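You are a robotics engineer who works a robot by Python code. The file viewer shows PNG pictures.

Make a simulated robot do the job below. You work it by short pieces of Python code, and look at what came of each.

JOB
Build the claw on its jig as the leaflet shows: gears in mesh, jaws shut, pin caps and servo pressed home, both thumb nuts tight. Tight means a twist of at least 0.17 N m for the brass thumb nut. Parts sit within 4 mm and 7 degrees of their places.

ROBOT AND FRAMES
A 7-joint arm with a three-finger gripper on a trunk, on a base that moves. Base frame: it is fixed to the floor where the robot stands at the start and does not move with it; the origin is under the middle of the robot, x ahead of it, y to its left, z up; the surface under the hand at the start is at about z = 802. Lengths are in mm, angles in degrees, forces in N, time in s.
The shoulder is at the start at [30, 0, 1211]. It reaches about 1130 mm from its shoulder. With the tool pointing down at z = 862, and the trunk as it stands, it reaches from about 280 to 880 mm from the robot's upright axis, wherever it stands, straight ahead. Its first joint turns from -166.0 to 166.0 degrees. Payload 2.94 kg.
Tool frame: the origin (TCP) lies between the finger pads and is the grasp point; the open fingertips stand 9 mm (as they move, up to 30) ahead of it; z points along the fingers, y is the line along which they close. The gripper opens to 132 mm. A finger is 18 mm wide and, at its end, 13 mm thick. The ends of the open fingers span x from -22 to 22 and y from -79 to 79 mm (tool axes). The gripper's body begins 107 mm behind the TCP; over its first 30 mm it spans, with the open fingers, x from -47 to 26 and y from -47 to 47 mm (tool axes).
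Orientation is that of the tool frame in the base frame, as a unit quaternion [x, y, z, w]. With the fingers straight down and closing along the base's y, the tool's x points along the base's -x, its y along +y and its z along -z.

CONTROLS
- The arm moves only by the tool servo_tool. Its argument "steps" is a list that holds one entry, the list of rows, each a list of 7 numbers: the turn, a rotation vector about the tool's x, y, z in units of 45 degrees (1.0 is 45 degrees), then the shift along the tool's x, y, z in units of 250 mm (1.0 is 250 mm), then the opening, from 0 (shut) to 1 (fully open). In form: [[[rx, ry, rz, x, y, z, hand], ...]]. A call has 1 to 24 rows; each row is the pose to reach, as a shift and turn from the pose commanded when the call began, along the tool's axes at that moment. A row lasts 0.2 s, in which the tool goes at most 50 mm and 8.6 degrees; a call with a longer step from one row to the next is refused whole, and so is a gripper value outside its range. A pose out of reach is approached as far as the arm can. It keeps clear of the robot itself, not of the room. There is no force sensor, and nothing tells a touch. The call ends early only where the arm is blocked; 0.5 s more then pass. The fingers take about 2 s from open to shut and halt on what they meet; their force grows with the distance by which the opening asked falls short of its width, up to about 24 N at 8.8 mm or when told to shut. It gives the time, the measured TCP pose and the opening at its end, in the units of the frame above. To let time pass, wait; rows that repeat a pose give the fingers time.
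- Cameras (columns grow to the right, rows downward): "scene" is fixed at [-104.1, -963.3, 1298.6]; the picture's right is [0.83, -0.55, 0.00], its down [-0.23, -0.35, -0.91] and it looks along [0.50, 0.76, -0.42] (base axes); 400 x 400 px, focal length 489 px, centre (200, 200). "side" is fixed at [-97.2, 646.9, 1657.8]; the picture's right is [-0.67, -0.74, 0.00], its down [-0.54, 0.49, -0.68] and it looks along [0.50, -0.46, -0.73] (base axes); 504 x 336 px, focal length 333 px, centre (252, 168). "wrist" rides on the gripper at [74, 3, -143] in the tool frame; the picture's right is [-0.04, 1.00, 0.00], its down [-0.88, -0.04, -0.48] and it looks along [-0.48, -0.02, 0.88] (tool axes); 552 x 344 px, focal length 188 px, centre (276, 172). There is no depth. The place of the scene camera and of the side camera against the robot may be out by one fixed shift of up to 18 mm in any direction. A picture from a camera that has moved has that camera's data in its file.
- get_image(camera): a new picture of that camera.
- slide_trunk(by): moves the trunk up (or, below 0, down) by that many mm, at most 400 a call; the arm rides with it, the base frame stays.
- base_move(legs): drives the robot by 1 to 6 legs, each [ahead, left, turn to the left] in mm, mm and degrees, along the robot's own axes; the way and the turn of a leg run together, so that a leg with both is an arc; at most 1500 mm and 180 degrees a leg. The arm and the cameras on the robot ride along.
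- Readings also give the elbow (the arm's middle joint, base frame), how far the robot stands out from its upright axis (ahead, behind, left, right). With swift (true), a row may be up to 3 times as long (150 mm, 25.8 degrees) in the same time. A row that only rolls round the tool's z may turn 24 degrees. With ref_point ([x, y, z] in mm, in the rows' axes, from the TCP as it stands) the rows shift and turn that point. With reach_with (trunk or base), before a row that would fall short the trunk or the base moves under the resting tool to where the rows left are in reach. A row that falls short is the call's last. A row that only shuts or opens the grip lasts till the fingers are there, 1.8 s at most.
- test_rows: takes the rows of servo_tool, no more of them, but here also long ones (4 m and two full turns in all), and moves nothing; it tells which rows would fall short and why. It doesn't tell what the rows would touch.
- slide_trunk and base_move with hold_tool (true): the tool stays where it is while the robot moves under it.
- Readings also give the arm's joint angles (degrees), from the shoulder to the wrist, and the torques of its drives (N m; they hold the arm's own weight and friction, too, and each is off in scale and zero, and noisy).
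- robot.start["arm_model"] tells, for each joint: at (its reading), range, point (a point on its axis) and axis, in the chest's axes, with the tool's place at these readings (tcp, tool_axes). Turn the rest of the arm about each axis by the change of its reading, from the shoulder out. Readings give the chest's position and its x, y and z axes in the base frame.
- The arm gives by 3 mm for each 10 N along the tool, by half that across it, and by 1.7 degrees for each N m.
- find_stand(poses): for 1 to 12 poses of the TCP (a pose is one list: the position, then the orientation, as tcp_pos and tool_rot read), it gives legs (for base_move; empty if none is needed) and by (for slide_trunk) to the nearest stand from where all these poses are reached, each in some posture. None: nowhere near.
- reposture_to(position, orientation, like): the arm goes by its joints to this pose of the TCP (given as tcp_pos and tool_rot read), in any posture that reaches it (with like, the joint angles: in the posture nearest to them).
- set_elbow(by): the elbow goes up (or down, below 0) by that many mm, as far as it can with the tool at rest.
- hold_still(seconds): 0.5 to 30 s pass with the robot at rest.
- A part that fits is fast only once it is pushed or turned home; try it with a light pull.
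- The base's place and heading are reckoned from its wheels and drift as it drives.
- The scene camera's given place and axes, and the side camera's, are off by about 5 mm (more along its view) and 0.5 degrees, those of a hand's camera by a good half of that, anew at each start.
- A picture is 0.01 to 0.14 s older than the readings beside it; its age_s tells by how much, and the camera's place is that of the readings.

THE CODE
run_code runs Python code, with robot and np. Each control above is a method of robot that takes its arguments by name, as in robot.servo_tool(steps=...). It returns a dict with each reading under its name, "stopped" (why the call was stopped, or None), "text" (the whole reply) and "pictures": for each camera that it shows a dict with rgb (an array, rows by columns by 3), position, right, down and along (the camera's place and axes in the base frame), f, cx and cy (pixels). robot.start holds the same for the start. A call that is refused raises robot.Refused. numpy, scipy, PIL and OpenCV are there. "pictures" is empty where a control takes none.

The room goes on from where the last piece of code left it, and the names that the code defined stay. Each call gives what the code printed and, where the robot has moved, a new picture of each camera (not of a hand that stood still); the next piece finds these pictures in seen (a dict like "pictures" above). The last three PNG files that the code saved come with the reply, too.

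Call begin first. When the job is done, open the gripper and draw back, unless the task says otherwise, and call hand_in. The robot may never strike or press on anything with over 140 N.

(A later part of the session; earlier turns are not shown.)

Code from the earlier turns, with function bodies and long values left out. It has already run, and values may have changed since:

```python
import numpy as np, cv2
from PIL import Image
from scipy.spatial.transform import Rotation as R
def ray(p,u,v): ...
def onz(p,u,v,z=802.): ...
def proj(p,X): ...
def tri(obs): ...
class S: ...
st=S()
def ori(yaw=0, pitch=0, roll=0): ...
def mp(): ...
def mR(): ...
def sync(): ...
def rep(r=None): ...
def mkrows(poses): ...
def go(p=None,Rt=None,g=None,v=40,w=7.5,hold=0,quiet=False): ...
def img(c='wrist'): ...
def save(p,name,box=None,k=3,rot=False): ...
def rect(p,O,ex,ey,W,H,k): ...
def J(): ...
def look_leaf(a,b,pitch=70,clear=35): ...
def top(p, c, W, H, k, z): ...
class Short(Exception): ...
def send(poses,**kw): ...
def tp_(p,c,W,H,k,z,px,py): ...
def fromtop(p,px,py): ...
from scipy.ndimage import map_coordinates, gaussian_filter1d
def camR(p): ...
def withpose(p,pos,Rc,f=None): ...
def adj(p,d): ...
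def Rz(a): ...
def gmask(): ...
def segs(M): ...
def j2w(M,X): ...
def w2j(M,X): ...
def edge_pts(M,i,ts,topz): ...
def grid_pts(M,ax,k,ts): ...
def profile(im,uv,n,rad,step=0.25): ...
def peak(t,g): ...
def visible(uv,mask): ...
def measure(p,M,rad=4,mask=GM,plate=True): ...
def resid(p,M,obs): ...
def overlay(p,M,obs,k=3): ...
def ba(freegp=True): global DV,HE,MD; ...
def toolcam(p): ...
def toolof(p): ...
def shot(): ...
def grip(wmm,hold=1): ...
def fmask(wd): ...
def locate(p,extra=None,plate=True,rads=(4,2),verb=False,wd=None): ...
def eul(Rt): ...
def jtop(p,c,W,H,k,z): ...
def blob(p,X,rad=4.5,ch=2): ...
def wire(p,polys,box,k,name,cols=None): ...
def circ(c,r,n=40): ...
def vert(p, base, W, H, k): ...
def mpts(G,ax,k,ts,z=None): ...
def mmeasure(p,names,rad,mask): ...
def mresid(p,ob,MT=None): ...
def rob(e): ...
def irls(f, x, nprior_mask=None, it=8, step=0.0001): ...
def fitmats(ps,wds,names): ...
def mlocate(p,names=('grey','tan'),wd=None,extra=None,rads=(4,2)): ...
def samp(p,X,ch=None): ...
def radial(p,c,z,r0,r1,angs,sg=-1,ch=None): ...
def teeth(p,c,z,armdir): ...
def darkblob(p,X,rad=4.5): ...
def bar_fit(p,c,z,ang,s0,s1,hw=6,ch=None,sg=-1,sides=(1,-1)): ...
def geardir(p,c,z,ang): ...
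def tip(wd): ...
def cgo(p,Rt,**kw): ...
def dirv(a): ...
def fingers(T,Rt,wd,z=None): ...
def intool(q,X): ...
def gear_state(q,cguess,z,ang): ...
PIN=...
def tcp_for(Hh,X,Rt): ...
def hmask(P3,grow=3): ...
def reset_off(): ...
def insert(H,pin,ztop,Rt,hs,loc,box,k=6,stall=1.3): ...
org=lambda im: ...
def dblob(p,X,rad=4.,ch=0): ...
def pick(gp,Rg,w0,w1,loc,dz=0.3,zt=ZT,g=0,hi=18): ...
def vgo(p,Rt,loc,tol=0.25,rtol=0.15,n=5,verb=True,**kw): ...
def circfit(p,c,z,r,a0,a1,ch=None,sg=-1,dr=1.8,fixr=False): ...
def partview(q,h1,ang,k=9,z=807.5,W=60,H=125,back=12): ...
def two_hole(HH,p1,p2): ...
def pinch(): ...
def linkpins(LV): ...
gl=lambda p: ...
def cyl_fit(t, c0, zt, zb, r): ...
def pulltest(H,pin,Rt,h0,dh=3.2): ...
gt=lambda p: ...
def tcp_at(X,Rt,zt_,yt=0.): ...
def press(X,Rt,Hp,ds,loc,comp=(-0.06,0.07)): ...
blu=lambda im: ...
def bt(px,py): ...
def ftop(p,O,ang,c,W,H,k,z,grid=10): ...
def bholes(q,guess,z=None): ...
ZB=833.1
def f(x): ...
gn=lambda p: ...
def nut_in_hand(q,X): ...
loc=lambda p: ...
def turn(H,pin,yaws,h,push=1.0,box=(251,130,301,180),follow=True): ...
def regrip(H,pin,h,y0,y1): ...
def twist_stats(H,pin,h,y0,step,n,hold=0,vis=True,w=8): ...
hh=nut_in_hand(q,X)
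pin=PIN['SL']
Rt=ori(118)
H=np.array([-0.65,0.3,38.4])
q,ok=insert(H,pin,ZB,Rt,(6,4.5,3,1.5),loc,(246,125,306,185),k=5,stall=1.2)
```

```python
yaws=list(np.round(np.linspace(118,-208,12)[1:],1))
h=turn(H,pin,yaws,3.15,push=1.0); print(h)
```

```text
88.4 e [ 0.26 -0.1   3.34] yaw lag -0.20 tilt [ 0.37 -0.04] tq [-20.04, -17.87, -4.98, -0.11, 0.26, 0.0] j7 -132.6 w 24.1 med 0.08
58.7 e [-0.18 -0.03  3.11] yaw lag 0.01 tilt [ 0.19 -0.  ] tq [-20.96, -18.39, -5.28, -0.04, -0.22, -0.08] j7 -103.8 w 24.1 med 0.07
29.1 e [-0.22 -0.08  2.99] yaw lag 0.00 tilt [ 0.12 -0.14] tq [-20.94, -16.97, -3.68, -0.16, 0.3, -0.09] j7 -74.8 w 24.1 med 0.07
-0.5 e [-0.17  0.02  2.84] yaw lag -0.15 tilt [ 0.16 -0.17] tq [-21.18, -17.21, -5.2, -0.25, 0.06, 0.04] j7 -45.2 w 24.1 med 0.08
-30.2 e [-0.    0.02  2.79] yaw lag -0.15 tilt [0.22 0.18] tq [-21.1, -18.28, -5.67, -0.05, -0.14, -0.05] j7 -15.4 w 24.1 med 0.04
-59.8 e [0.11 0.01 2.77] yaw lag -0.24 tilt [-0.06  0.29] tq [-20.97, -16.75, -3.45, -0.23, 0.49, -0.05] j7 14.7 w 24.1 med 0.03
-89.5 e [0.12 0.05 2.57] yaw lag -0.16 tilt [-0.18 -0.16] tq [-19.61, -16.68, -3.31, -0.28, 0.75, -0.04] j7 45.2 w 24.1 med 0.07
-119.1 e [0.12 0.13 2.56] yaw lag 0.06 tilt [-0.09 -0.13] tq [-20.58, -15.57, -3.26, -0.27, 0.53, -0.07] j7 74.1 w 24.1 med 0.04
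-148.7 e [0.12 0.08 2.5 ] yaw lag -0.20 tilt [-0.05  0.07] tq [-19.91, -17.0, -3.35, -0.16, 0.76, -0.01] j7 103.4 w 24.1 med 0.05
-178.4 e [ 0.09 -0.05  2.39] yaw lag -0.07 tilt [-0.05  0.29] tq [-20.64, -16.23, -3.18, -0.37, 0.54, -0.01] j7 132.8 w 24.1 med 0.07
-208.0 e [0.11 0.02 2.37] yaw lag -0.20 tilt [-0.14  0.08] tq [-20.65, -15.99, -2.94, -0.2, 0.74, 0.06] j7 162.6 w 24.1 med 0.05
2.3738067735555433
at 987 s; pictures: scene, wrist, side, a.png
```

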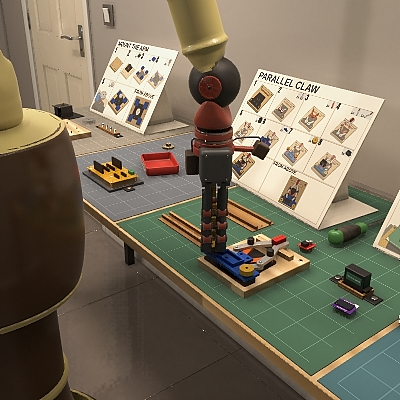

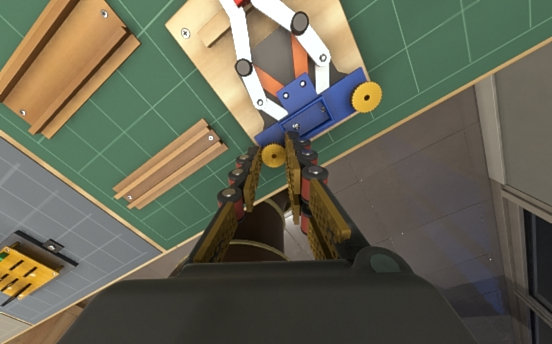

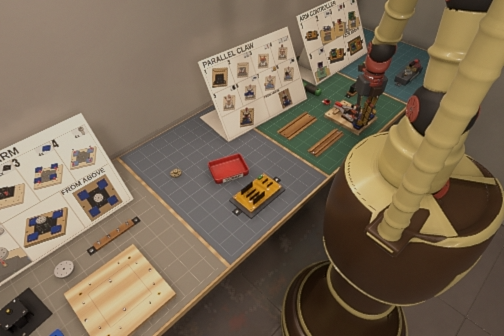

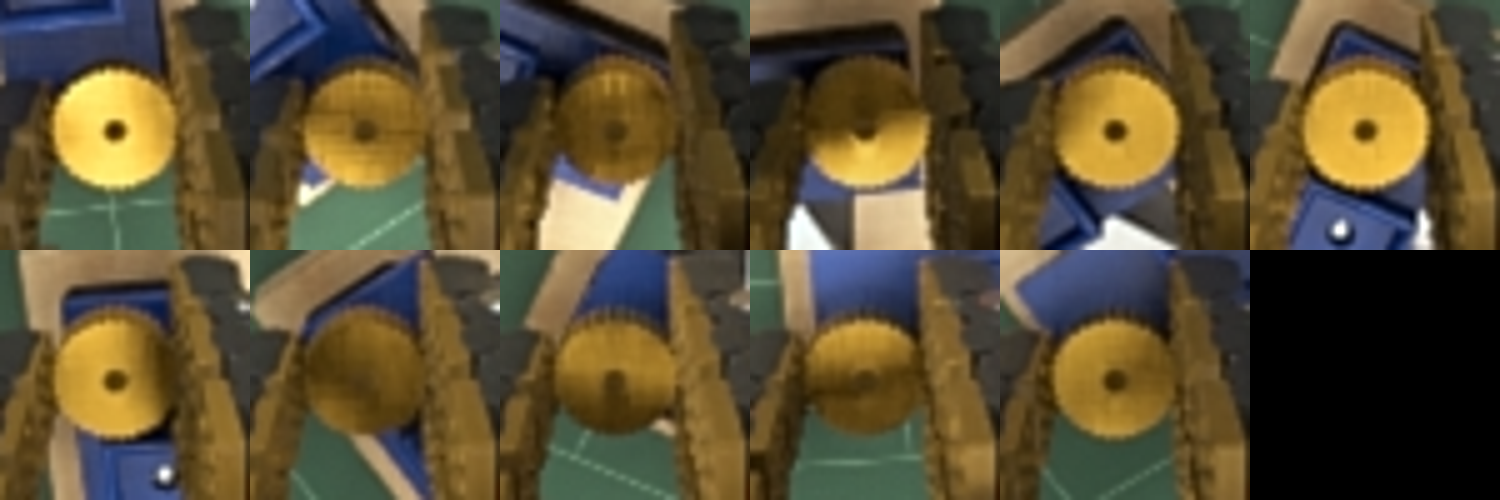

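```python
H=regrip(np.array([-0.3,0.3,H[2]]),pin,h,-208,118); print(H)
yaws=list(np.round(np.linspace(118,-208,9)[1:],1))
h=turn(H,pin,yaws,h,push=0.8); print(h)
H=regrip(H,pin,h,-208,118); print(H)
h=turn(H,pin,yaws,h,push=0.8); print(h)
```

```text
t 989.2 tcp [340.1, -305.7, 875.0] err [-0.7  1.3  1.8] rot err [ 0.1 -0.  -0.2] w 32.9 stopped None
t 1001.9 tcp [342.5, -305.8, 874.0] err [1.7 1.4 0. ] rot err [ 0.1  0.4 -0.2] w 24.0 stopped None
regripped [ 0.28 -0.32  2.01] [-21.58, -17.49, -3.85, -0.41, 0.47, 0.04]
[-0.3   0.3  38.84]
77.2 e [ 0.11 -0.42  2.51] yaw lag -0.15 tilt [0.12 0.07] tq [-20.48, -16.8, -3.29, -0.22, 0.56, -0.12] j7 -121.9 w 24.0 med 0.06
36.5 e [-0.59 -0.39  2.25] yaw lag -0.30 tilt [0.01 0.21] tq [-20.24, -17.14, -3.75, 0.08, 0.32, 0.01] j7 -80.1 w 24.0 med 0.06
-4.2 e [-0.54 -0.09  2.04] yaw lag -0.16 tilt [-0.02  0.15] tq [-20.97, -16.99, -4.7, -0.26, 0.19, 0.01] j7 -40.1 w 24.0 med 0.07
-45.0 e [-0.14  0.18  2.  ] yaw lag 0.04 tilt [-0.04  0.31] tq [-20.53, -18.14, -5.88, -0.17, -0.08, -0.02] j7 -0.1 w 24.0 med 0.03
-85.8 e [0.02 0.43 2.  ] yaw lag -0.14 tilt [-0.27  0.29] tq [-21.3, -18.18, -5.27, -0.24, -0.45, 0.05] j7 40.7 w 24.0 med 0.07
-126.5 e [0.29 0.44 1.71] yaw lag 0.14 tilt [-0.24  0.04] tq [-21.11, -17.62, -5.55, -0.23, -0.42, -0.06] j7 80.8 w 24.0 med 0.04
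-167.2 e [0.38 0.11 1.56] yaw lag 0.10 tilt [-0.09  0.13] tq [-19.97, -16.39, -3.72, -0.19, 0.73, -0.07] j7 121.7 w 24.0 med 0.06
-208.0 e [ 0.45 -0.1   1.5 ] yaw lag 0.01 tilt [-0.09  0.14] tq [-20.42, -16.45, -3.21, -0.28, 0.6, -0.01] j7 162.5 w 24.0 med 0.05
1.5026769961814352
t 1019.2 tcp [342.3, -305.6, 873.5] err [1.5 1.4 0.7] rot err [ 0.1 -0.1 -0. ] w 33.1 stopped None
t 1035.3 tcp [340.5, -306.1, 874.6] err [-0.8  2.1  1.5] rot err [ 0.   0.3 -0.2] w 24.1 stopped None
regripped [ 0.31 -0.31  1.95] [-21.88, -18.07, -4.01, -0.04, 0.13, -0.09]
[-0.3   0.3  39.65]
77.2 e [ 0.09 -0.38  1.48] yaw lag -0.23 tilt [0.26 0.11] tq [-20.14, -16.11, -2.73, 0.04, 1.08, -0.02] j7 -121.2 w 24.1 med 0.07
36.5 e [-0.58 -0.36  1.37] yaw lag 0.08 tilt [0.13 0.18] tq [-20.36, -17.4, -2.95, -0.2, 1.2, -0.01] j7 -80.8 w 24.1 med 0.05
-4.2 e [-0.51 -0.06  1.17] yaw lag -0.23 tilt [-0.03 -0.02] tq [-20.1, -16.55, -3.53, 0.09, 0.46, 0.02] j7 -40.2 w 24.1 med 0.07
-45.0 e [-0.14  0.19  1.09] yaw lag 0.02 tilt [-0.12  0.29] tq [-20.18, -15.53, -2.71, -0.09, 0.84, -0.15] j7 0.2 w 24.1 med 0.03
-85.8 e [0.06 0.46 1.01] yaw lag -0.24 tilt [-0.11  0.35] tq [-20.71, -17.83, -4.7, -0.19, 0.13, -0.14] j7 40.3 w 24.1 med 0.07
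-126.5 e [0.32 0.51 0.94] yaw lag -0.36 tilt [-0.19  0.09] tq [-20.67, -16.44, -3.24, -0.25, 0.6, 0.02] j7 81.0 w 24.1 med 0.04
-167.2 e [0.42 0.15 0.77] yaw lag -0.18 tilt [-0.14  0.19] tq [-20.84, -16.17, -3.2, -0.2, 0.59, 0.02] j7 121.7 w 24.1 med 0.05
-208.0 e [ 0.44 -0.08  0.72] yaw lag -0.07 tilt [-0.22 -0.12] tq [-19.72, -15.95, -3.13, -0.27, 0.89, -0.05] j7 162.4 w 24.1 med 0.04
0.7196492418867138
at 1051 s; pictures: scene, wrist, side, a.png
```

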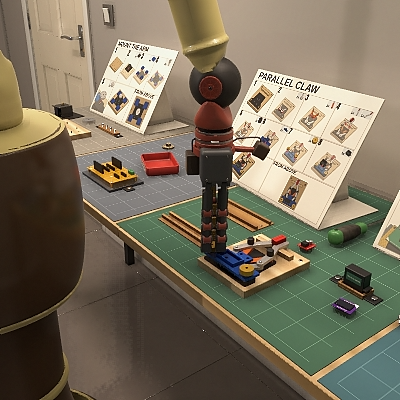

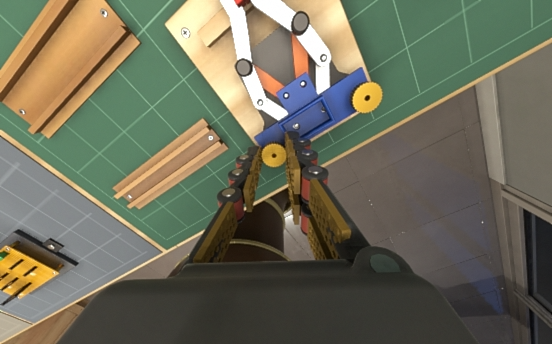

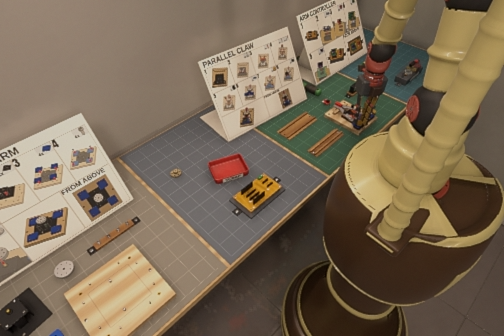

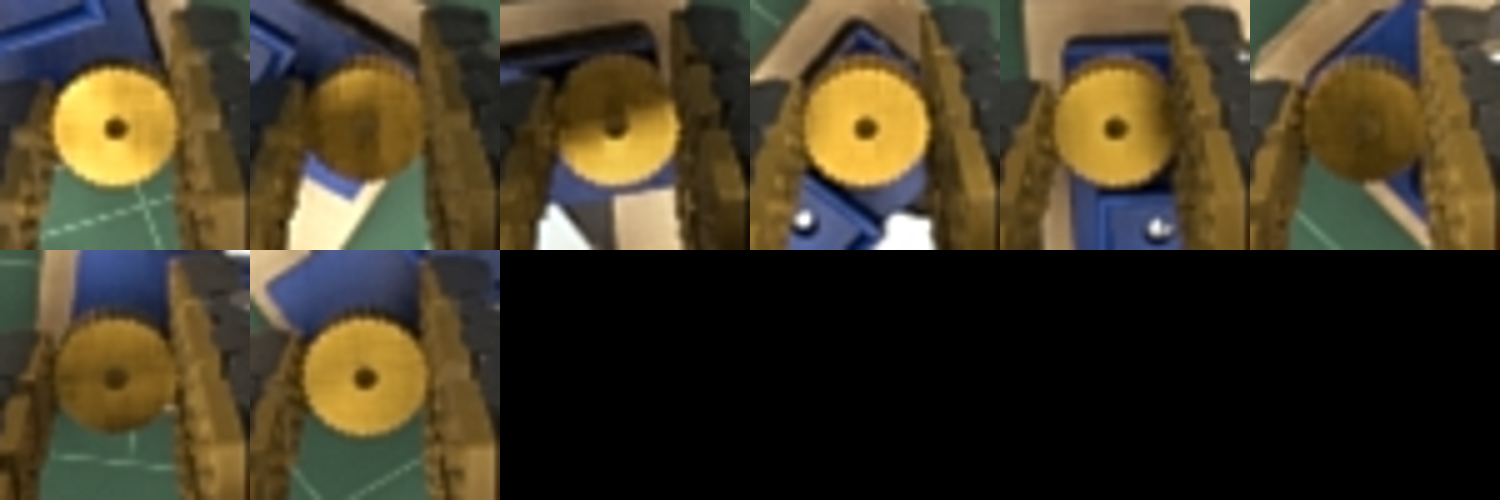

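```python
H=regrip(np.array([0.0,0.3,H[2]]),pin,h,-208,118); print(H)
h=turn(H,pin,yaws,h,push=0.8); print(h)
```

```text
t 1052.7 tcp [340.3, -305.8, 873.5] err [-0.4  1.6  0.7] rot err [ 0.3  0.1 -0.1] w 32.7 stopped None
t 1066.8 tcp [340.8, -305.0, 870.7] err [-0.2  2.9 -0.8] rot err [ 0.1  0.1 -0. ] w 23.8 stopped None
regripped [ 0.28 -0.35 -0.3 ] [-22.02, -17.2, -3.72, -0.22, 0.64, -0.1]
[ 0.    0.3  38.18]
77.2 e [ 0.06 -0.38  0.79] yaw lag -0.22 tilt [0.15 0.01] tq [-19.85, -16.33, -3.58, -0.34, 0.45, 0.05] j7 -121.9 w 23.8 med 0.06
36.5 e [-0.53 -0.37  0.64] yaw lag 0.15 tilt [-0.01  0.04] tq [-20.36, -16.18, -4.1, 0.02, -0.01, 0.01] j7 -81.2 w 23.8 med 0.07
-4.2 e [-0.49 -0.1   0.43] yaw lag -0.16 tilt [-0.07  0.11] tq [-19.79, -17.05, -4.9, -0.04, -0.01, -0.2] j7 -39.9 w 23.8 med 0.08
-45.0 e [-0.13  0.15  0.38] yaw lag -0.19 tilt [-0.18  0.37] tq [-19.75, -17.16, -4.53, -0.14, 0.09, -0.11] j7 0.6 w 23.8 med 0.03
-85.8 e [0.07 0.41 0.24] yaw lag 0.15 tilt [-0.18  0.33] tq [-20.92, -18.08, -4.83, -0.18, -0.2, 0.01] j7 40.0 w 23.8 med 0.07
-126.5 e [0.21 0.35 0.04] yaw lag 0.04 tilt [-0.23 -0.04] tq [-19.85, -17.33, -5.24, -0.26, -0.45, -0.02] j7 81.2 w 23.8 med 0.05
-167.2 e [ 0.21  0.14 -0.13] yaw lag 0.20 tilt [-0.31 -0.  ] tq [-21.46, -17.82, -5.09, -0.25, -0.4, -0.03] j7 121.6 w 23.8 med 0.06
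-208.0 e [ 0.31 -0.01 -0.18] yaw lag -0.08 tilt [-0.06 -0.1 ] tq [-20.59, -15.94, -4.07, -0.39, -0.07, -0.01] j7 163.0 w 23.8 med 0.05
-0.1844700930447516
at 1082 s; pictures: scene, wrist, side, a.png
```

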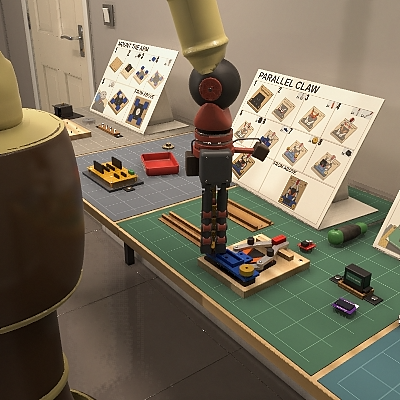

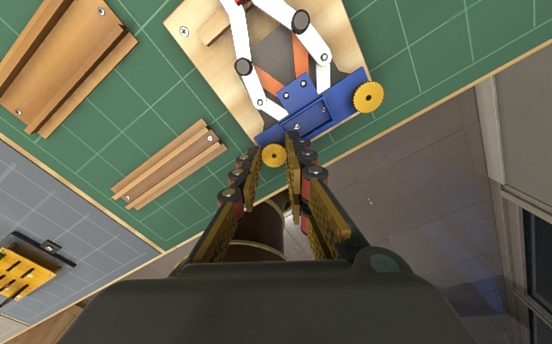

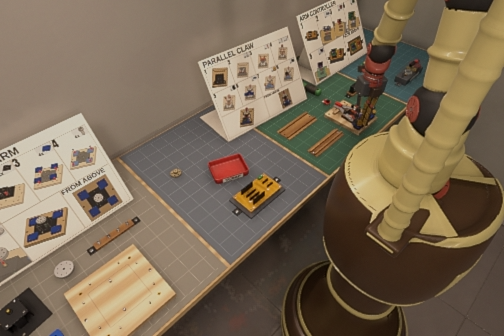

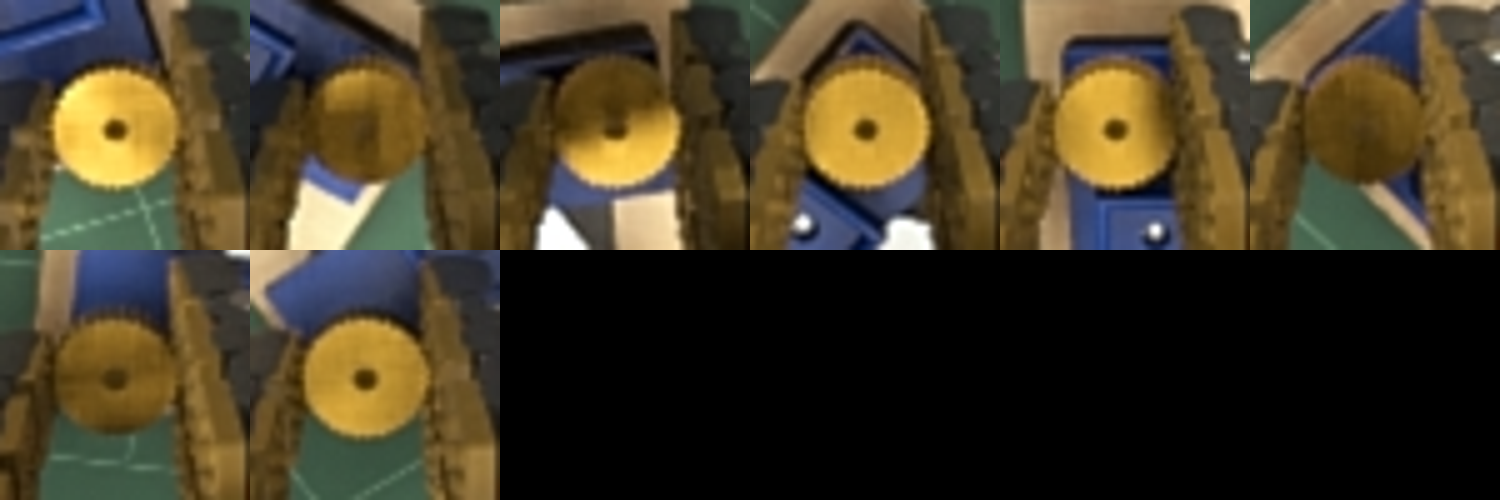

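```python
h=0.2
H=regrip(np.array([0.2,0.3,H[2]]),pin,h-0.4,-208,118); print(H); h=h-0.4
yaws2=list(np.round(np.linspace(118,-208,13)[1:],1))
h=turn(H,pin,yaws2,h,push=0.5); print(h, H)
```

```text
t 1084.1 tcp [340.5, -305.4, 870.3] err [-0.2  2.3  0.7] rot err [ 0.   0.1 -0.1] w 32.7 stopped None
t 1098.5 tcp [341.4, -306.0, 871.9] err [0.7 1.6 1. ] rot err [-0.1  0.1 -0. ] w 23.8 stopped None
regripped [ 0.18  0.2  -0.6 ] [-21.57, -18.68, -4.88, -0.15, 0.07, -0.09]
[ 0.2  0.3 38.8]
90.8 e [ 0.43  0.15 -0.02] yaw lag -0.09 tilt [ 0.29 -0.11] tq [-20.52, -16.99, -4.39, -0.21, 0.1, -0.1] j7 -135.4 w 23.8 med 0.09
63.7 e [ 0.09  0.06 -0.35] yaw lag 0.08 tilt [ 0.13 -0.07] tq [-20.51, -16.22, -2.78, -0.33, 0.81, -0.05] j7 -109.0 w 23.8 med 0.06
36.5 e [-0.03 -0.08 -0.34] yaw lag 0.09 tilt [ 0.1 -0.2] tq [-20.49, -15.81, -2.46, -0.14, 0.81, 0.03] j7 -82.4 w 23.8 med 0.06
9.3 e [ 0.03 -0.25 -0.46] yaw lag 0.02 tilt [-0.06 -0.06] tq [-20.29, -15.84, -3.01, -0.25, 0.82, -0.03] j7 -54.3 w 23.8 med 0.07
-17.8 e [-0.04 -0.2  -0.5 ] yaw lag 0.20 tilt [-0.04 -0.07] tq [-20.74, -15.09, -2.85, -0.05, 0.65, 0.05] j7 -27.4 w 23.8 med 0.07
-45.0 e [ 0.05 -0.17 -0.48] yaw lag 0.03 tilt [-0.06  0.07] tq [-20.91, -15.99, -3.16, -0.34, 0.79, 0.05] j7 -0.1 w 23.8 med 0.02
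-72.2 e [ 0.03  0.04 -0.52] yaw lag 0.28 tilt [-0.01  0.08] tq [-21.3, -18.39, -5.07, -0.06, -0.13, 0.15] j7 26.4 w 23.8 med 0.04
-99.3 e [ 0.23  0.2  -0.9 ] yaw lag 0.03 tilt [0.04 0.22] tq [-21.35, -16.82, -3.39, -0.27, 0.24, -0.05] j7 52.9 w 23.6 med 0.07
-126.5 e [ 0.29  0.3  -0.98] yaw lag 0.21 tilt [-0.11 -0.1 ] tq [-21.29, -15.31, -3.54, -0.06, 0.51, 0.17] j7 81.1 w 23.6 med 0.04
-153.7 e [ 0.33  0.17 -1.09] yaw lag 0.06 tilt [ 0.05 -0.05] tq [-21.24, -16.78, -3.88, -0.1, 0.4, 0.06] j7 108.8 w 23.6 med 0.05
-180.8 e [ 0.45 -0.1  -1.19] yaw lag 0.32 tilt [0.19 0.14] tq [-21.16, -16.24, -3.24, 0.03, 0.48, 0.14] j7 135.8 w 23.6 med 0.06
-208.0 e [ 0.53 -0.27 -1.15] yaw lag 0.23 tilt [0.15 0.05] tq [-20.65, -16.69, -3.68, -0.11, 0.8, 0.14] j7 163.4 w 23.6 med 0.05
-1.1850640634138472 [ 0.2  0.3 38.8]
at 1117 s; pictures: scene, wrist, side, a.png
```

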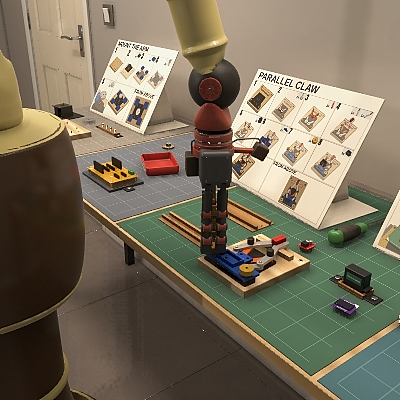

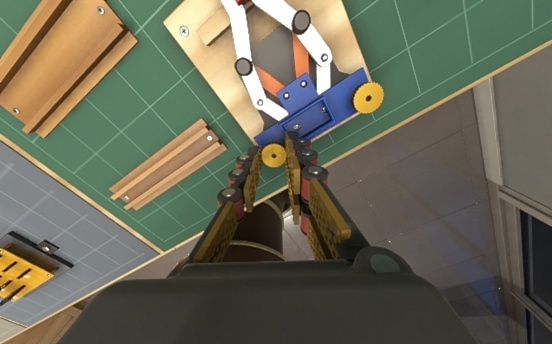

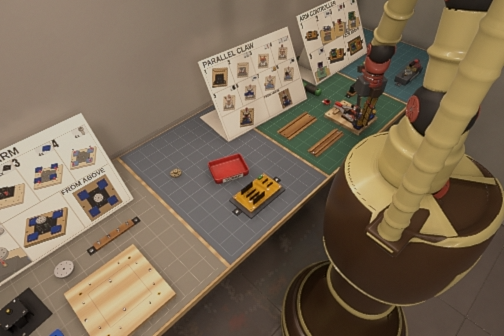

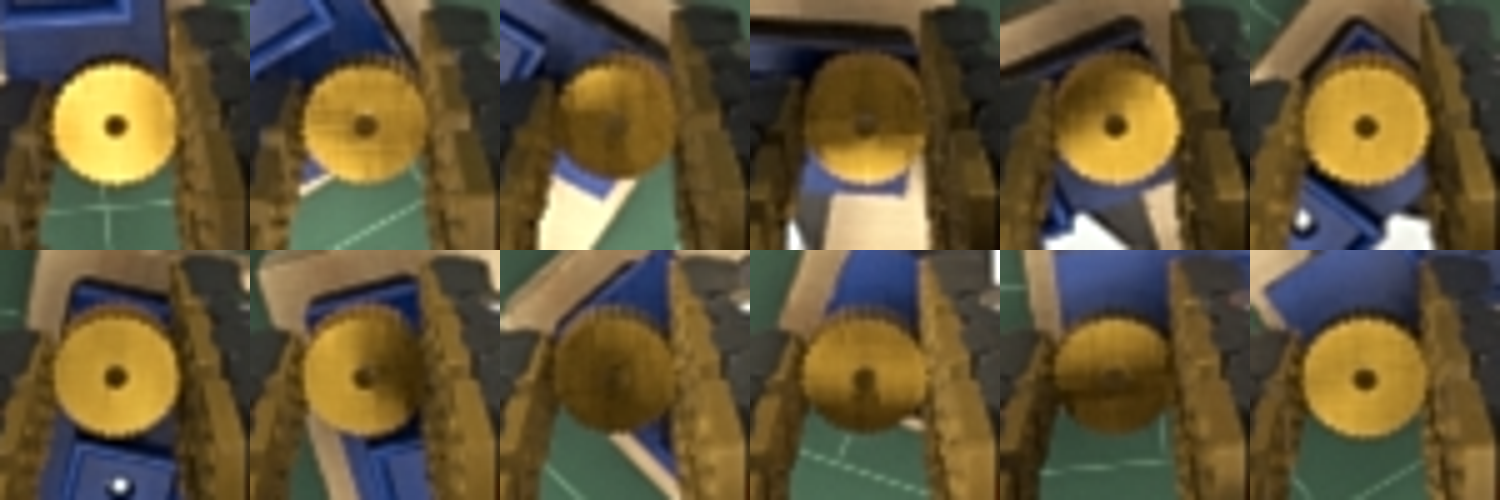

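```python
h=0.0
# baseline with open fingers, then gripping
Rt=ori(-208); cgo(tcp_for(H,pin+[0,0,ZB-1.1],Rt),Rt,v=2,hold=1); grip(33,3)
H=np.array([0.2,0.3,39.0]); Hc=np.array([0,0,39.0])
for y in np.linspace(-208,118,4):
    Rt=ori(y); cgo(tcp_for(Hc,pin+[0,0,ZB+2.5],Rt),Rt,v=2,w=8,hold=0)
print('free'); y=twist_stats(Hc,pin,2.5,118,4,10,hold=2)
Rt=ori(y); q=vgo(tcp_for(H,pin+[0,0,ZB],Rt),Rt,loc,tol=0.4,n=4,verb=False)
grip(0,3); q=loc(shot()); e=q['T']+q['Rt'].apply(H)-pin-[0,0,ZB]; print('regripped',e,st.last['joint torques'][1:])
print('gripped'); y=twist_stats(H,pin,e[2]-0.3,y,10,1,hold=2); y=twist_stats(H,pin,e[2]-0.3,y,4,10,hold=2)
q=loc(shot()); print(y,q['T']+q['Rt'].apply(H)-pin-[0,0,ZB])
```

```text
t 1118.4 tcp [340.1, -304.8, 870.6] err [-0.4  2.7  1. ] rot err [-0.1  0.   0.1] w 32.8 stopped None
free
tq [-0.04 -0.09 -0.05 -0.05  0.   -0.08 -0.07  0.02 -0.07  0.01] 
   mean -0.042 +- 0.012; lag -0.031 +- 0.043
t 1139.1 tcp [340.5, -305.7, 872.9] err [-0.3  2.1  1.5] rot err [ 0.3  0.1 -0.1] w 24.1 stopped None
regripped [ 0.26 -0.29  0.52] [-20.71, -16.41, -3.1, -0.34, 0.71, 0.01]
gripped
tq [0.] 
   mean 0.000 +- 0.000; lag -0.069 +- 0.000
tq [ 0.07  0.2   0.17 -0.1   0.02  0.18  0.16  0.15  0.17  0.08] 
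   mean 0.110 +- 0.028; lag 0.366 +- 0.054
28 [-0.56 -0.31  0.63]
at 1147 s; pictures: scene, wrist, side
```

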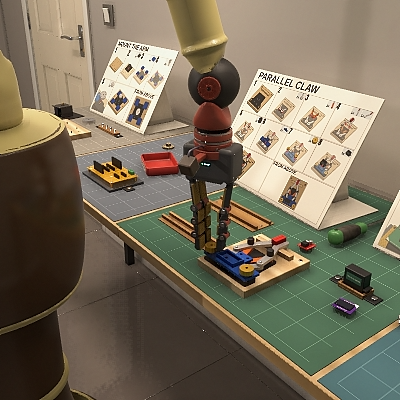

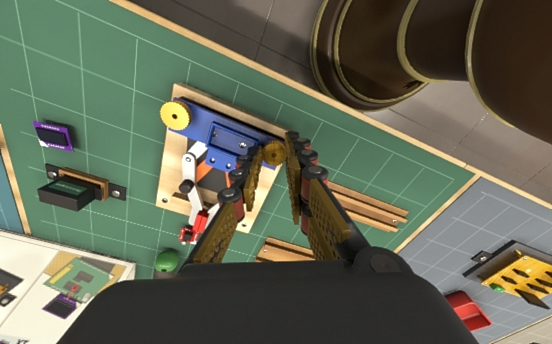

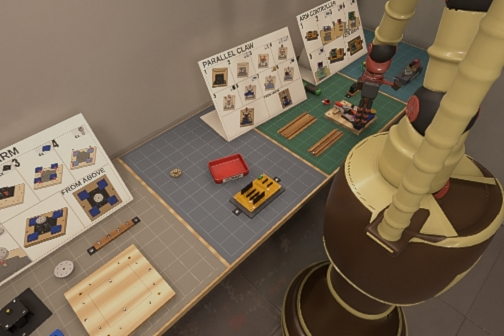

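```python
Rt=ori(y); cgo(tcp_for(H,pin+[0,0,ZB+0.5],Rt),Rt,v=2,hold=1); grip(33,3)
Rt=ori(116); cgo(tcp_for(Hc,pin+[0,0,ZB+2.5],Rt),Rt,v=2,w=8,hold=0)
Hd=np.array([0.0,0.3,34.5])   # fingertips about 3.5 mm above the bridge
q=vgo(tcp_for(Hd,pin+[0,0,ZB],Rt),Rt,loc,tol=0.4,n=4,verb=False,v=2)
grip(0,3); q=loc(shot()); e=q['T']+q['Rt'].apply(Hd)-pin-[0,0,ZB]; print('regripped',e,st.last['joint torques'][1:],st.last['gripper_width'])
y=twist_stats(Hd,pin,e[2]-0.3,116,6,1,hold=2); y=twist_stats(Hd,pin,e[2]-0.3,y,2.5,14,hold=0)
q=loc(shot()); print(y,q['T']+q['Rt'].apply(Hd)-pin-[0,0,ZB],st.last['gripper_width'])
save(q,'a.png',box=(216,100,336,200),k=7)
```

```text
t 1148.9 tcp [339.3, -305.2, 874.4] err [-1.5  3.   2.5] rot err [ 0.1 -0.2 -0.1] w 32.8 stopped None
t 1160.2 tcp [340.0, -306.1, 866.5] err [-1.1  2.2 -0.4] rot err [ 0.3  0.3 -0.9] w 26.3 stopped None
regripped [-0.98  0.23 -0.8 ] [-23.22, -18.96, -5.61, -0.27, -0.32, -0.67] 26.3
tq [0.06] 
   mean 0.060 +- 0.000; lag 0.138 +- 0.000
tq [-0.09  0.2  -0.05  0.05  0.22  0.    0.19  0.09  0.04  0.05  0.08  0.21  0.05 -0.05] 
   mean 0.071 +- 0.026; lag 0.597 +- 0.058
75.0 [-0.07 -0.78 -0.64] 24.2
at 1168 s; pictures: scene, wrist, side, a.png
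```

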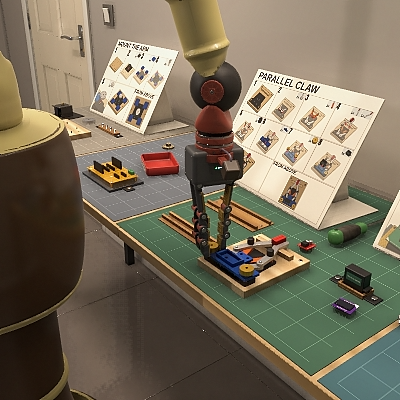

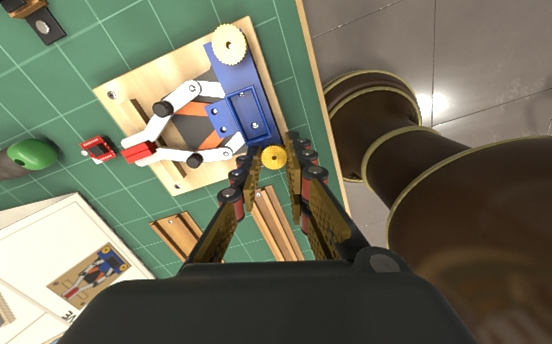

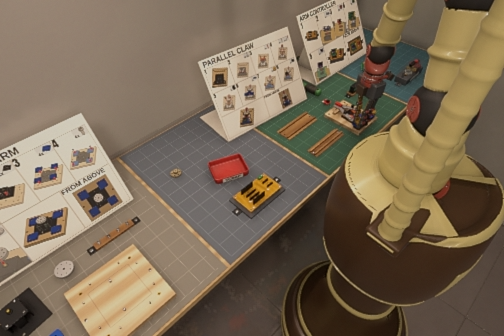

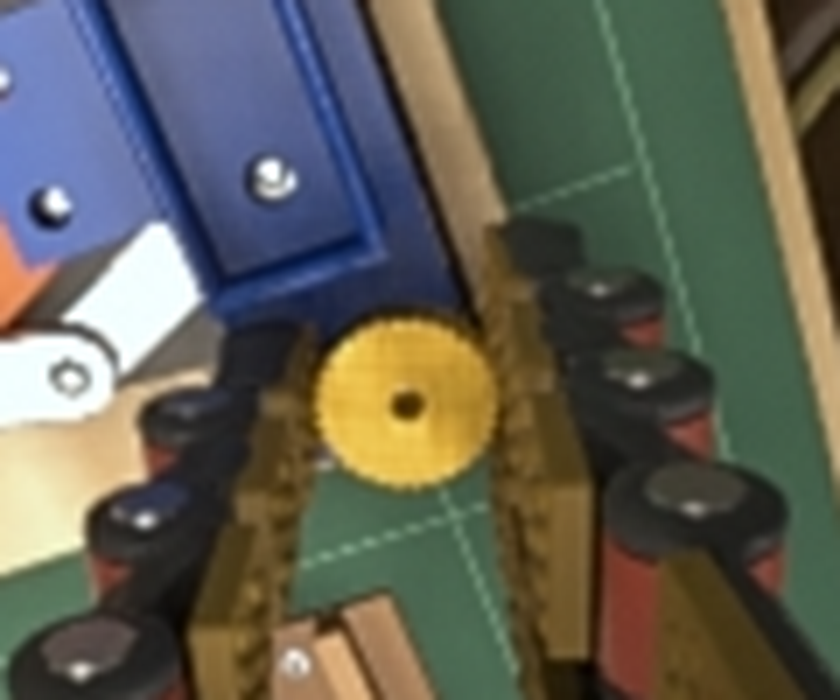

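```python
import time
def tqs(n=10):
    o=[]
    for i in range(n):
        r=robot.get_image(camera='wrist'); o.append((r.get('time',np.nan), (r['joint torques'][6] if 'joint torques' in r else np.nan)))
    return np.array(o)
print(robot.get_image(camera='wrist').keys())
o=[]
for i in range(8):
    r=robot.hold_still(seconds=0.5); o.append((r['time'],r['joint torques'][6],r['joint angles'][6],eul(R.from_quat(r['tool_rot']))[2]))
print(np.array(o))
```

```text
dict_keys(['stopped', 'text', 'taken', 'pictures'])
[[1169.      0.01 -118.6    75.21]
 [1169.5     0.04 -118.6    75.21]
 [1170.      0.12 -118.6    75.21]
 [1170.5     0.09 -118.6    75.14]
 [1171.      0.11 -118.6    75.14]
 [1171.5    -0.09 -118.6    75.14]
 [1172.     -0.11 -118.6    75.14]
 [1172.5     0.04 -118.6    75.14]]
at 1173 s; pictures: scene, wrist, side
```

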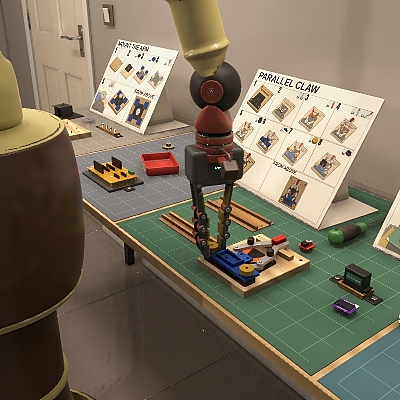

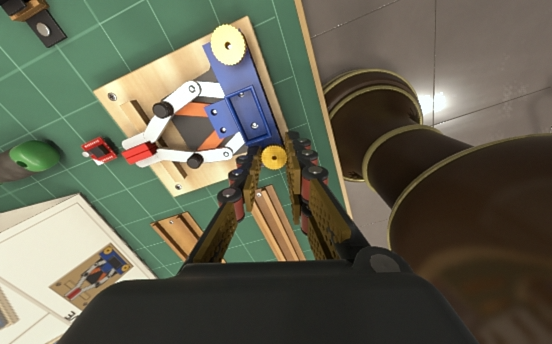

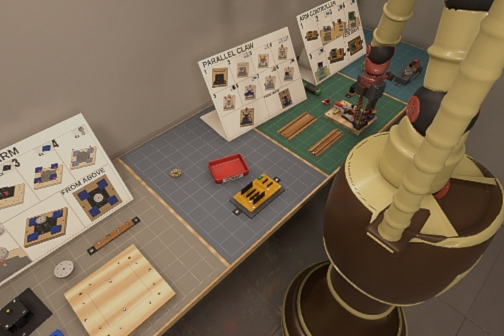

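```python
def knurl(q,pin,z=ZB+13.8,a0=0,a1=360):
    an=np.radians(np.arange(a0,a1,1.)); v=0
    for r in (11.9,12.3,12.7):
        P=np.c_[pin[0]+r*np.cos(an),pin[1]+r*np.sin(an),np.full(len(an),z)]
        uv=proj(q,P); im=q['rgb'].astype(float); g=im[...,0]-im[...,2]
        v=v+map_coordinates(g,[uv[:,1]-.5,uv[:,0]-.5],order=3)
    v=v-gaussian_filter1d(v,5,mode='nearest'); v=np.clip(v,-3*np.median(np.abs(v))*1.5,3*np.median(np.abs(v))*1.5)
    return an,v
def kph(q,pin,N,**k):
    an,v=knurl(q,pin,**k); c=(v*np.exp(1j*N*an)).mean(); return round(abs(c),1), round(np.degrees(np.angle(c))/N,2)
Rt=ori(y); cgo(tcp_for(Hd,pin+[0,0,ZB-0.6],Rt),Rt,v=2,hold=1); grip(33,3)
cgo(tcp_for(Hc,pin+[0,0,ZB+2.5],Rt),Rt,v=2,hold=0)
Rt=ori(118); cgo(tcp_for(Hc,pin+[0,0,ZB+2.5],Rt),Rt,v=2,w=8,hold=0)
q=vgo(tcp_for(H,pin+[0,0,ZB],Rt),Rt,loc,tol=0.4,n=4,verb=False); qa=q
print([(N,kph(q,pin,N)) for N in range(24,50,2)])
grip(0,3); q=loc(shot()); e=q['T']+q['Rt'].apply(H)-pin-[0,0,ZB]; print('regripped',e,st.last['gripper_width'])
QS=[q]; y=118
for i in range(8):
    y-=2; Rt=ori(y); cgo(tcp_for(H,pin+[0,0,ZB+e[2]-0.3],Rt),Rt,v=2,hold=1); QS.append(loc(shot()))
for N in (32,36,40):
    print(N,[kph(q,pin,N) for q in QS])
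```

```text
t 1174.6 tcp [341.3, -307.4, 867.2] err [0.1 1.1 0.9] rot err [0.3 0.  0.1] w 33.0 stopped None
[(24, (np.float64(0.1), np.float64(7.48))), (26, (np.float64(0.1), np.float64(3.67))), (28, (np.float64(0.1), np.float64(3.19))), (30, (np.float64(0.1), np.float64(-3.99))), (32, (np.float64(0.1), np.float64(0.09))), (34, (np.float64(0.1), np.float64(1.77))), (36, (np.float64(0.1), np.float64(1.88))), (38, (np.float64(0.1), np.float64(4.6))), (40, (np.float64(0.1), np.float64(2.29))), (42, (np.float64(0.1), np.float64(1.07))), (44, (np.float64(0.1), np.float64(1.19))), (46, (np.float64(0.1), np.float64(1.53))), (48, (np.float64(0.0), np.float64(1.26)))]
t 1181.3 tcp [342.3, -305.6, 871.1] err [2.  1.6 0.3] rot err [ 0.3  0.1 -0.1] w 23.6 stopped None
regripped [-0.14  0.27 -0.64] 23.6
32 [(np.float64(0.1), np.float64(1.53)), (np.float64(0.1), np.float64(-0.8)), (np.float64(0.1), np.float64(3.24)), (np.float64(0.0), np.float64(3.74)), (np.float64(0.3), np.float64(-1.91)), (np.float64(0.2), np.float64(-2.97)), (np.float64(0.0), np.float64(-3.47)), (np.float64(0.1), np.float64(-0.69)), (np.float64(0.1), np.float64(-4.3))]
36 [(np.float64(0.1), np.float64(-3.15)), (np.float64(0.0), np.float64(-4.56)), (np.float64(0.1), np.float64(-2.34)), (np.float64(0.0), np.float64(-4.32)), (np.float64(0.2), np.float64(-0.55)), (np.float64(0.1), np.float64(3.44)), (np.float64(0.0), np.float64(-4.76)), (np.float64(0.1), np.float64(-2.99)), (np.float64(0.2), np.float64(4.88))]
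40 [(np.float64(0.1), np.float64(3.89)), (np.float64(0.1), np.float64(-3.6)), (np.float64(0.0), np.float64(4.43)), (np.float64(0.0), np.float64(-2.16)), (np.float64(0.1), np.float64(-4.22)), (np.float64(0.2), np.float64(2.77)), (np.float64(0.0), np.float64(-0.19)), (np.float64(0.0), np.float64(-1.88)), (np.float64(0.1), np.float64(2.95))]
at 1186 s; pictures: scene, wrist, side
```

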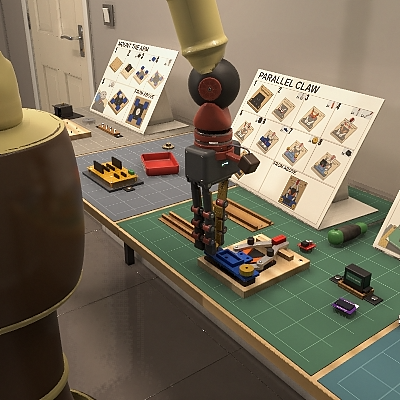

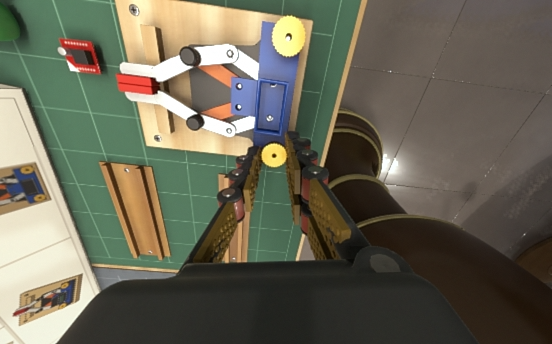

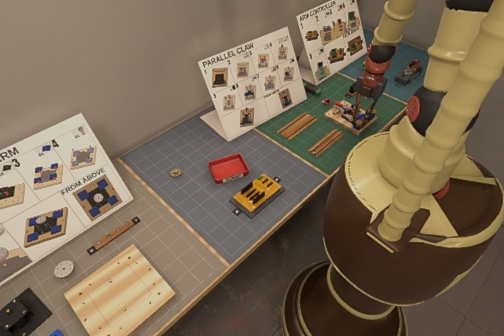

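```python
def knurl(q,pin,z=ZB+13.8,a0=0,a1=360,rs=(11.9,12.3,12.7)):
    an=np.radians(np.arange(a0,a1,1.)); v=0
    for r in rs:
        P=np.c_[pin[0]+r*np.cos(an),pin[1]+r*np.sin(an),np.full(len(an),z)]
        uv=proj(q,P); im=q['rgb'].astype(float); g=im@[.3,.59,.11]
        v=v+map_coordinates(g,[uv[:,1]-.5,uv[:,0]-.5],order=3)/len(rs)
    v=v-gaussian_filter1d(v,5,mode='nearest'); s=np.median(np.abs(v))*4; v=np.clip(v,-s,s)
    return an,v
def kph(q,pin,N,**k):
    an,v=knurl(q,pin,**k); c=(v*np.exp(1j*N*an)).mean(); return float(round(abs(c),1)), float(round(np.degrees(np.angle(c))/N,2))
print([(N,kph(qa,pin,N)[0],kph(qa,PIN['SR'],N)[0]) for N in range(16,50)])
ims=[jtop(q,(-7.25,48),34,34,8,ZB+13.8) for q in QS[::2]]
ims2=[jtop(q,(-7.25,-48),34,34,8,ZB+13.8) for q in QS[::2]]
Image.fromarray(np.vstack([np.hstack(ims),np.hstack(ims2)])).save('a.png')
```

```text
[(16, 0.5, 0.6), (17, 0.4, 0.5), (18, 0.2, 0.8), (19, 0.2, 0.8), (20, 0.8, 0.4), (21, 0.4, 0.3), (22, 0.3, 0.1), (23, 1.5, 0.8), (24, 0.9, 0.6), (25, 0.4, 1.1), (26, 0.6, 0.6), (27, 0.4, 0.5), (28, 0.7, 1.5), (29, 0.3, 2.2), (30, 4.2, 8.0), (31, 0.7, 3.0), (32, 0.1, 0.8), (33, 0.6, 1.0), (34, 0.3, 0.8), (35, 0.3, 0.2), (36, 0.3, 0.2), (37, 0.4, 0.1), (38, 0.5, 0.4), (39, 0.3, 0.2), (40, 0.3, 0.3), (41, 0.3, 0.1), (42, 0.2, 0.2), (43, 0.2, 0.3), (44, 0.3, 0.4), (45, 0.0, 0.2), (46, 0.1, 0.3), (47, 0.1, 0.1), (48, 0.2, 0.1), (49, 0.1, 0.2)]
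at 1186 s; pictures: a.png
```

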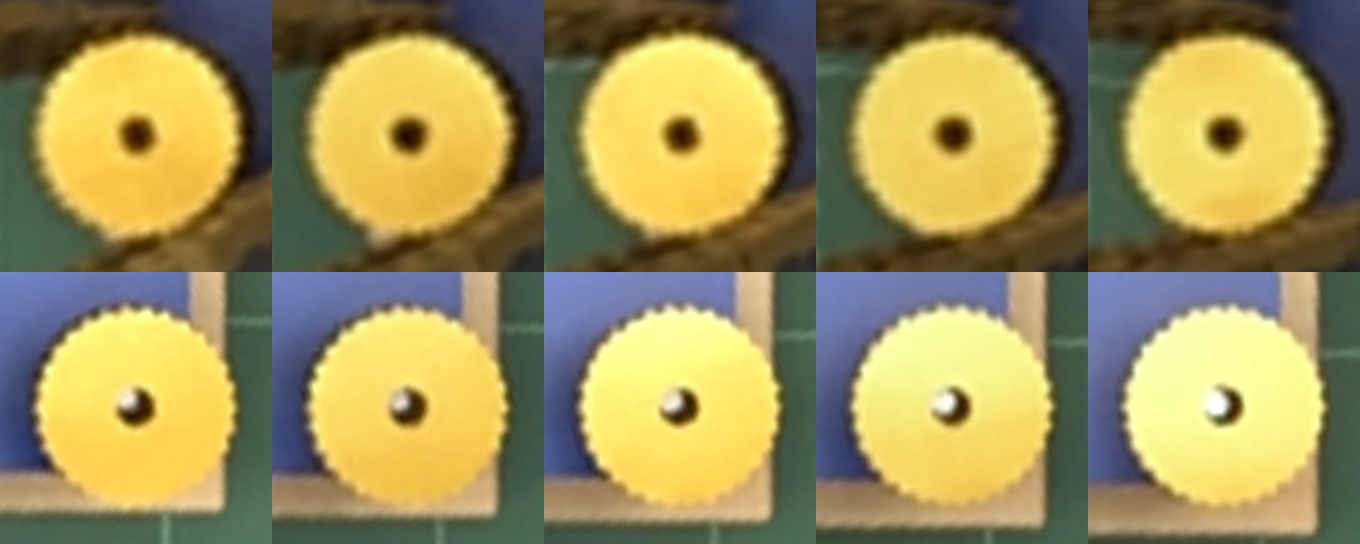

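```python
print('L',kph(qa,pin,30),[kph(q,pin,30) for q in QS]); print('R',[kph(q,PIN['SR'],30) for q in QS])
hz=e[2]-0.2
for y in (60,20,-20):
    Rt=ori(y); cgo(tcp_for(H,pin+[0,0,ZB+hz],Rt),Rt,v=2,w=8,hold=0); q=loc(shot())
    print(y,kph(q,pin,30),q['T']+q['Rt'].apply(H)-pin-[0,0,ZB],st.last['joint torques'][6],round(eul(q['Rt'])[2]-y,2))
```

```text
L (4.2, -4.99) [(5.2, -5.2), (4.0, -5.29), (3.7, -5.5), (3.4, -5.76), (4.1, -5.86), (5.1, 5.28), (3.8, 4.46), (3.2, 5.11), (4.2, 4.68)]
R [(8.6, -2.86), (8.0, -2.86), (8.0, -2.94), (7.8, -2.9), (8.3, -3.01), (7.9, -3.12), (7.5, -2.82), (7.9, -3.0), (7.7, -2.96)]
60 (1.9, 2.83) [-0.03  0.16 -0.67] 0.03 0.43
20 (0.5, -0.19) [-0.45 -0.3  -0.69] -0.16 0.32
-20 (2.1, 2.19) [-1.03  0.2  -0.93] 0.15 -0.13
at 1190 s; pictures: scene, wrist, side
```

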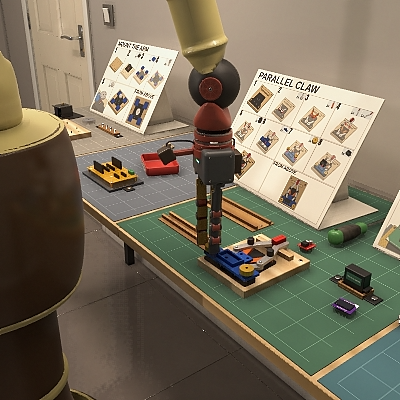

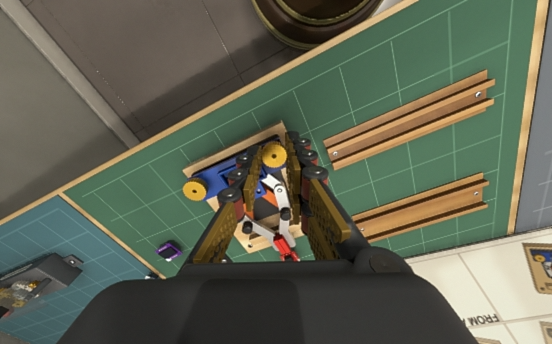

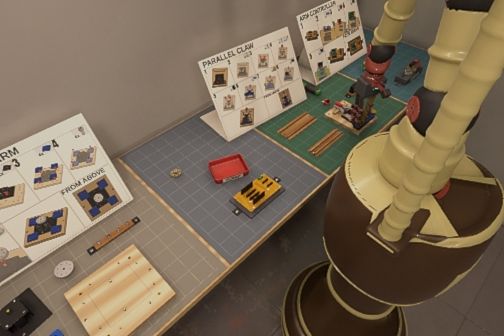

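```python
def release(pin,y,hz,y1=118):
    Rt=ori(y); cgo(tcp_for(H,pin+[0,0,ZB+hz],Rt),Rt,v=2,hold=1); grip(33,3)
    for yy in np.linspace(y,y1,4):
        Rt=ori(yy); cgo(tcp_for(Hc,pin+[0,0,ZB+2.5],Rt),Rt,v=2,w=8,hold=0)
    q=vgo(tcp_for(H,pin+[0,0,ZB],Rt),Rt,loc,tol=0.4,n=4,verb=False)
    print('phases L,R',kph(q,PIN['SL'],30),kph(q,PIN['SR'],30)); return q
q=release(pin,-20,-0.7)
```

```text
t 1192.5 tcp [341.6, -306.9, 870.1] err [ 1.3  1.  -0. ] rot err [-0.1  0.2 -0.1] w 33.0 stopped None
phases L,R (3.6, 1.19) (8.0, -3.09)
at 1200 s; pictures: scene, wrist, side
```

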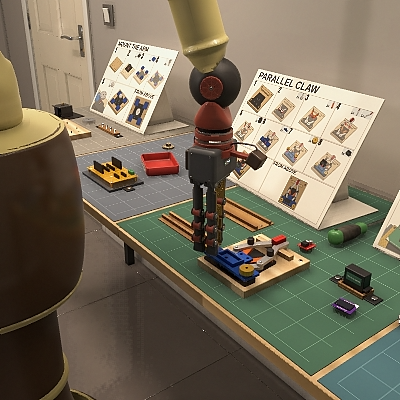

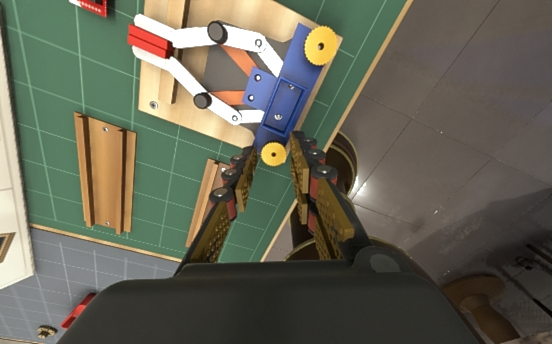

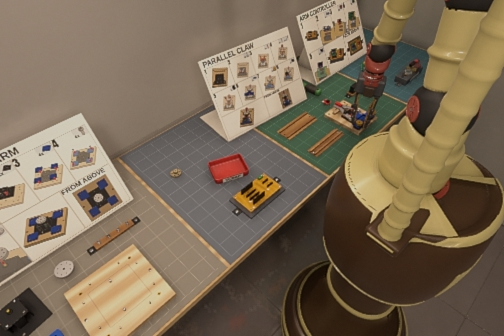

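```python
def stroke(pin,y0,y1,n=9,push=0.3,w=6,verb=True):
    grip(0,3); q=loc(shot()); e=q['T']+q['Rt'].apply(H)-pin-[0,0,ZB]; hz=max(e[2]-push,-0.9); out=[]
    for y in np.linspace(y0,y1,n+1)[1:]:
        Rt=ori(y); cgo(tcp_for(H,pin+[0,0,ZB+hz],Rt),Rt,v=2,w=w,hold=0); q=loc(shot())
        out.append((y,*kph(q,pin,30),(q['T']+q['Rt'].apply(H)-pin-[0,0,ZB])[2],st.last['joint torques'][6],(eul(q['Rt'])[2]-y+180)%360-180))
    out=np.array(out); 
    if verb: print(out.T)
    return out[-1,3]
H=np.array([0.1,0.3,39.2])
hz=stroke(pin,118,-208,n=16); q=release(pin,-208,hz)
```

```text
t 1201.9 tcp [340.4, -305.2, 872.4] err [0.1 2.7 0.2] rot err [-0.3  0.  -0.1] w 23.9 stopped None
[[  97.62   77.25   56.88   36.5    16.12   -4.25  -24.62  -45.    -65.38  -85.75 -106.12 -126.5  -146.88 -167.25 -187.62 -208.  ]
 [   4.6     2.9     1.1     0.4     0.4     0.9     2.5     2.2     3.6     1.3     0.9     0.6     0.6     0.7     0.3     0.4 ]
 [   0.91    0.25   -1.9    -1.12   -3.11   -3.03   -2.95   -3.49   -4.24   -5.18   -5.4    -4.77    5.51    3.93    3.07    3.12]
 [   0.75    0.9     1.08    1.13    1.17    1.2     1.34    1.49    1.58    1.71    1.5     1.79    1.78    1.75    1.41    1.87]
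 [   0.08    0.23    0.18   -0.04    0.21    0.09   -0.13    0.13   -0.11   -0.11    0.17    0.12    0.2     0.23    0.      0.05]
 [   0.1     0.51    0.23    0.04    0.7     0.41    0.24    0.18    0.43    0.15    0.32    0.62    0.68    0.46   -0.19   -0.17]]
t 1223.6 tcp [342.5, -306.1, 875.6] err [2.3 1.8 1.3] rot err [ 0.1  0.3 -0.1] w 32.8 stopped None
phases L,R (4.0, 3.81) (7.2, -2.96)
at 1237 s; pictures: scene, wrist, side
```

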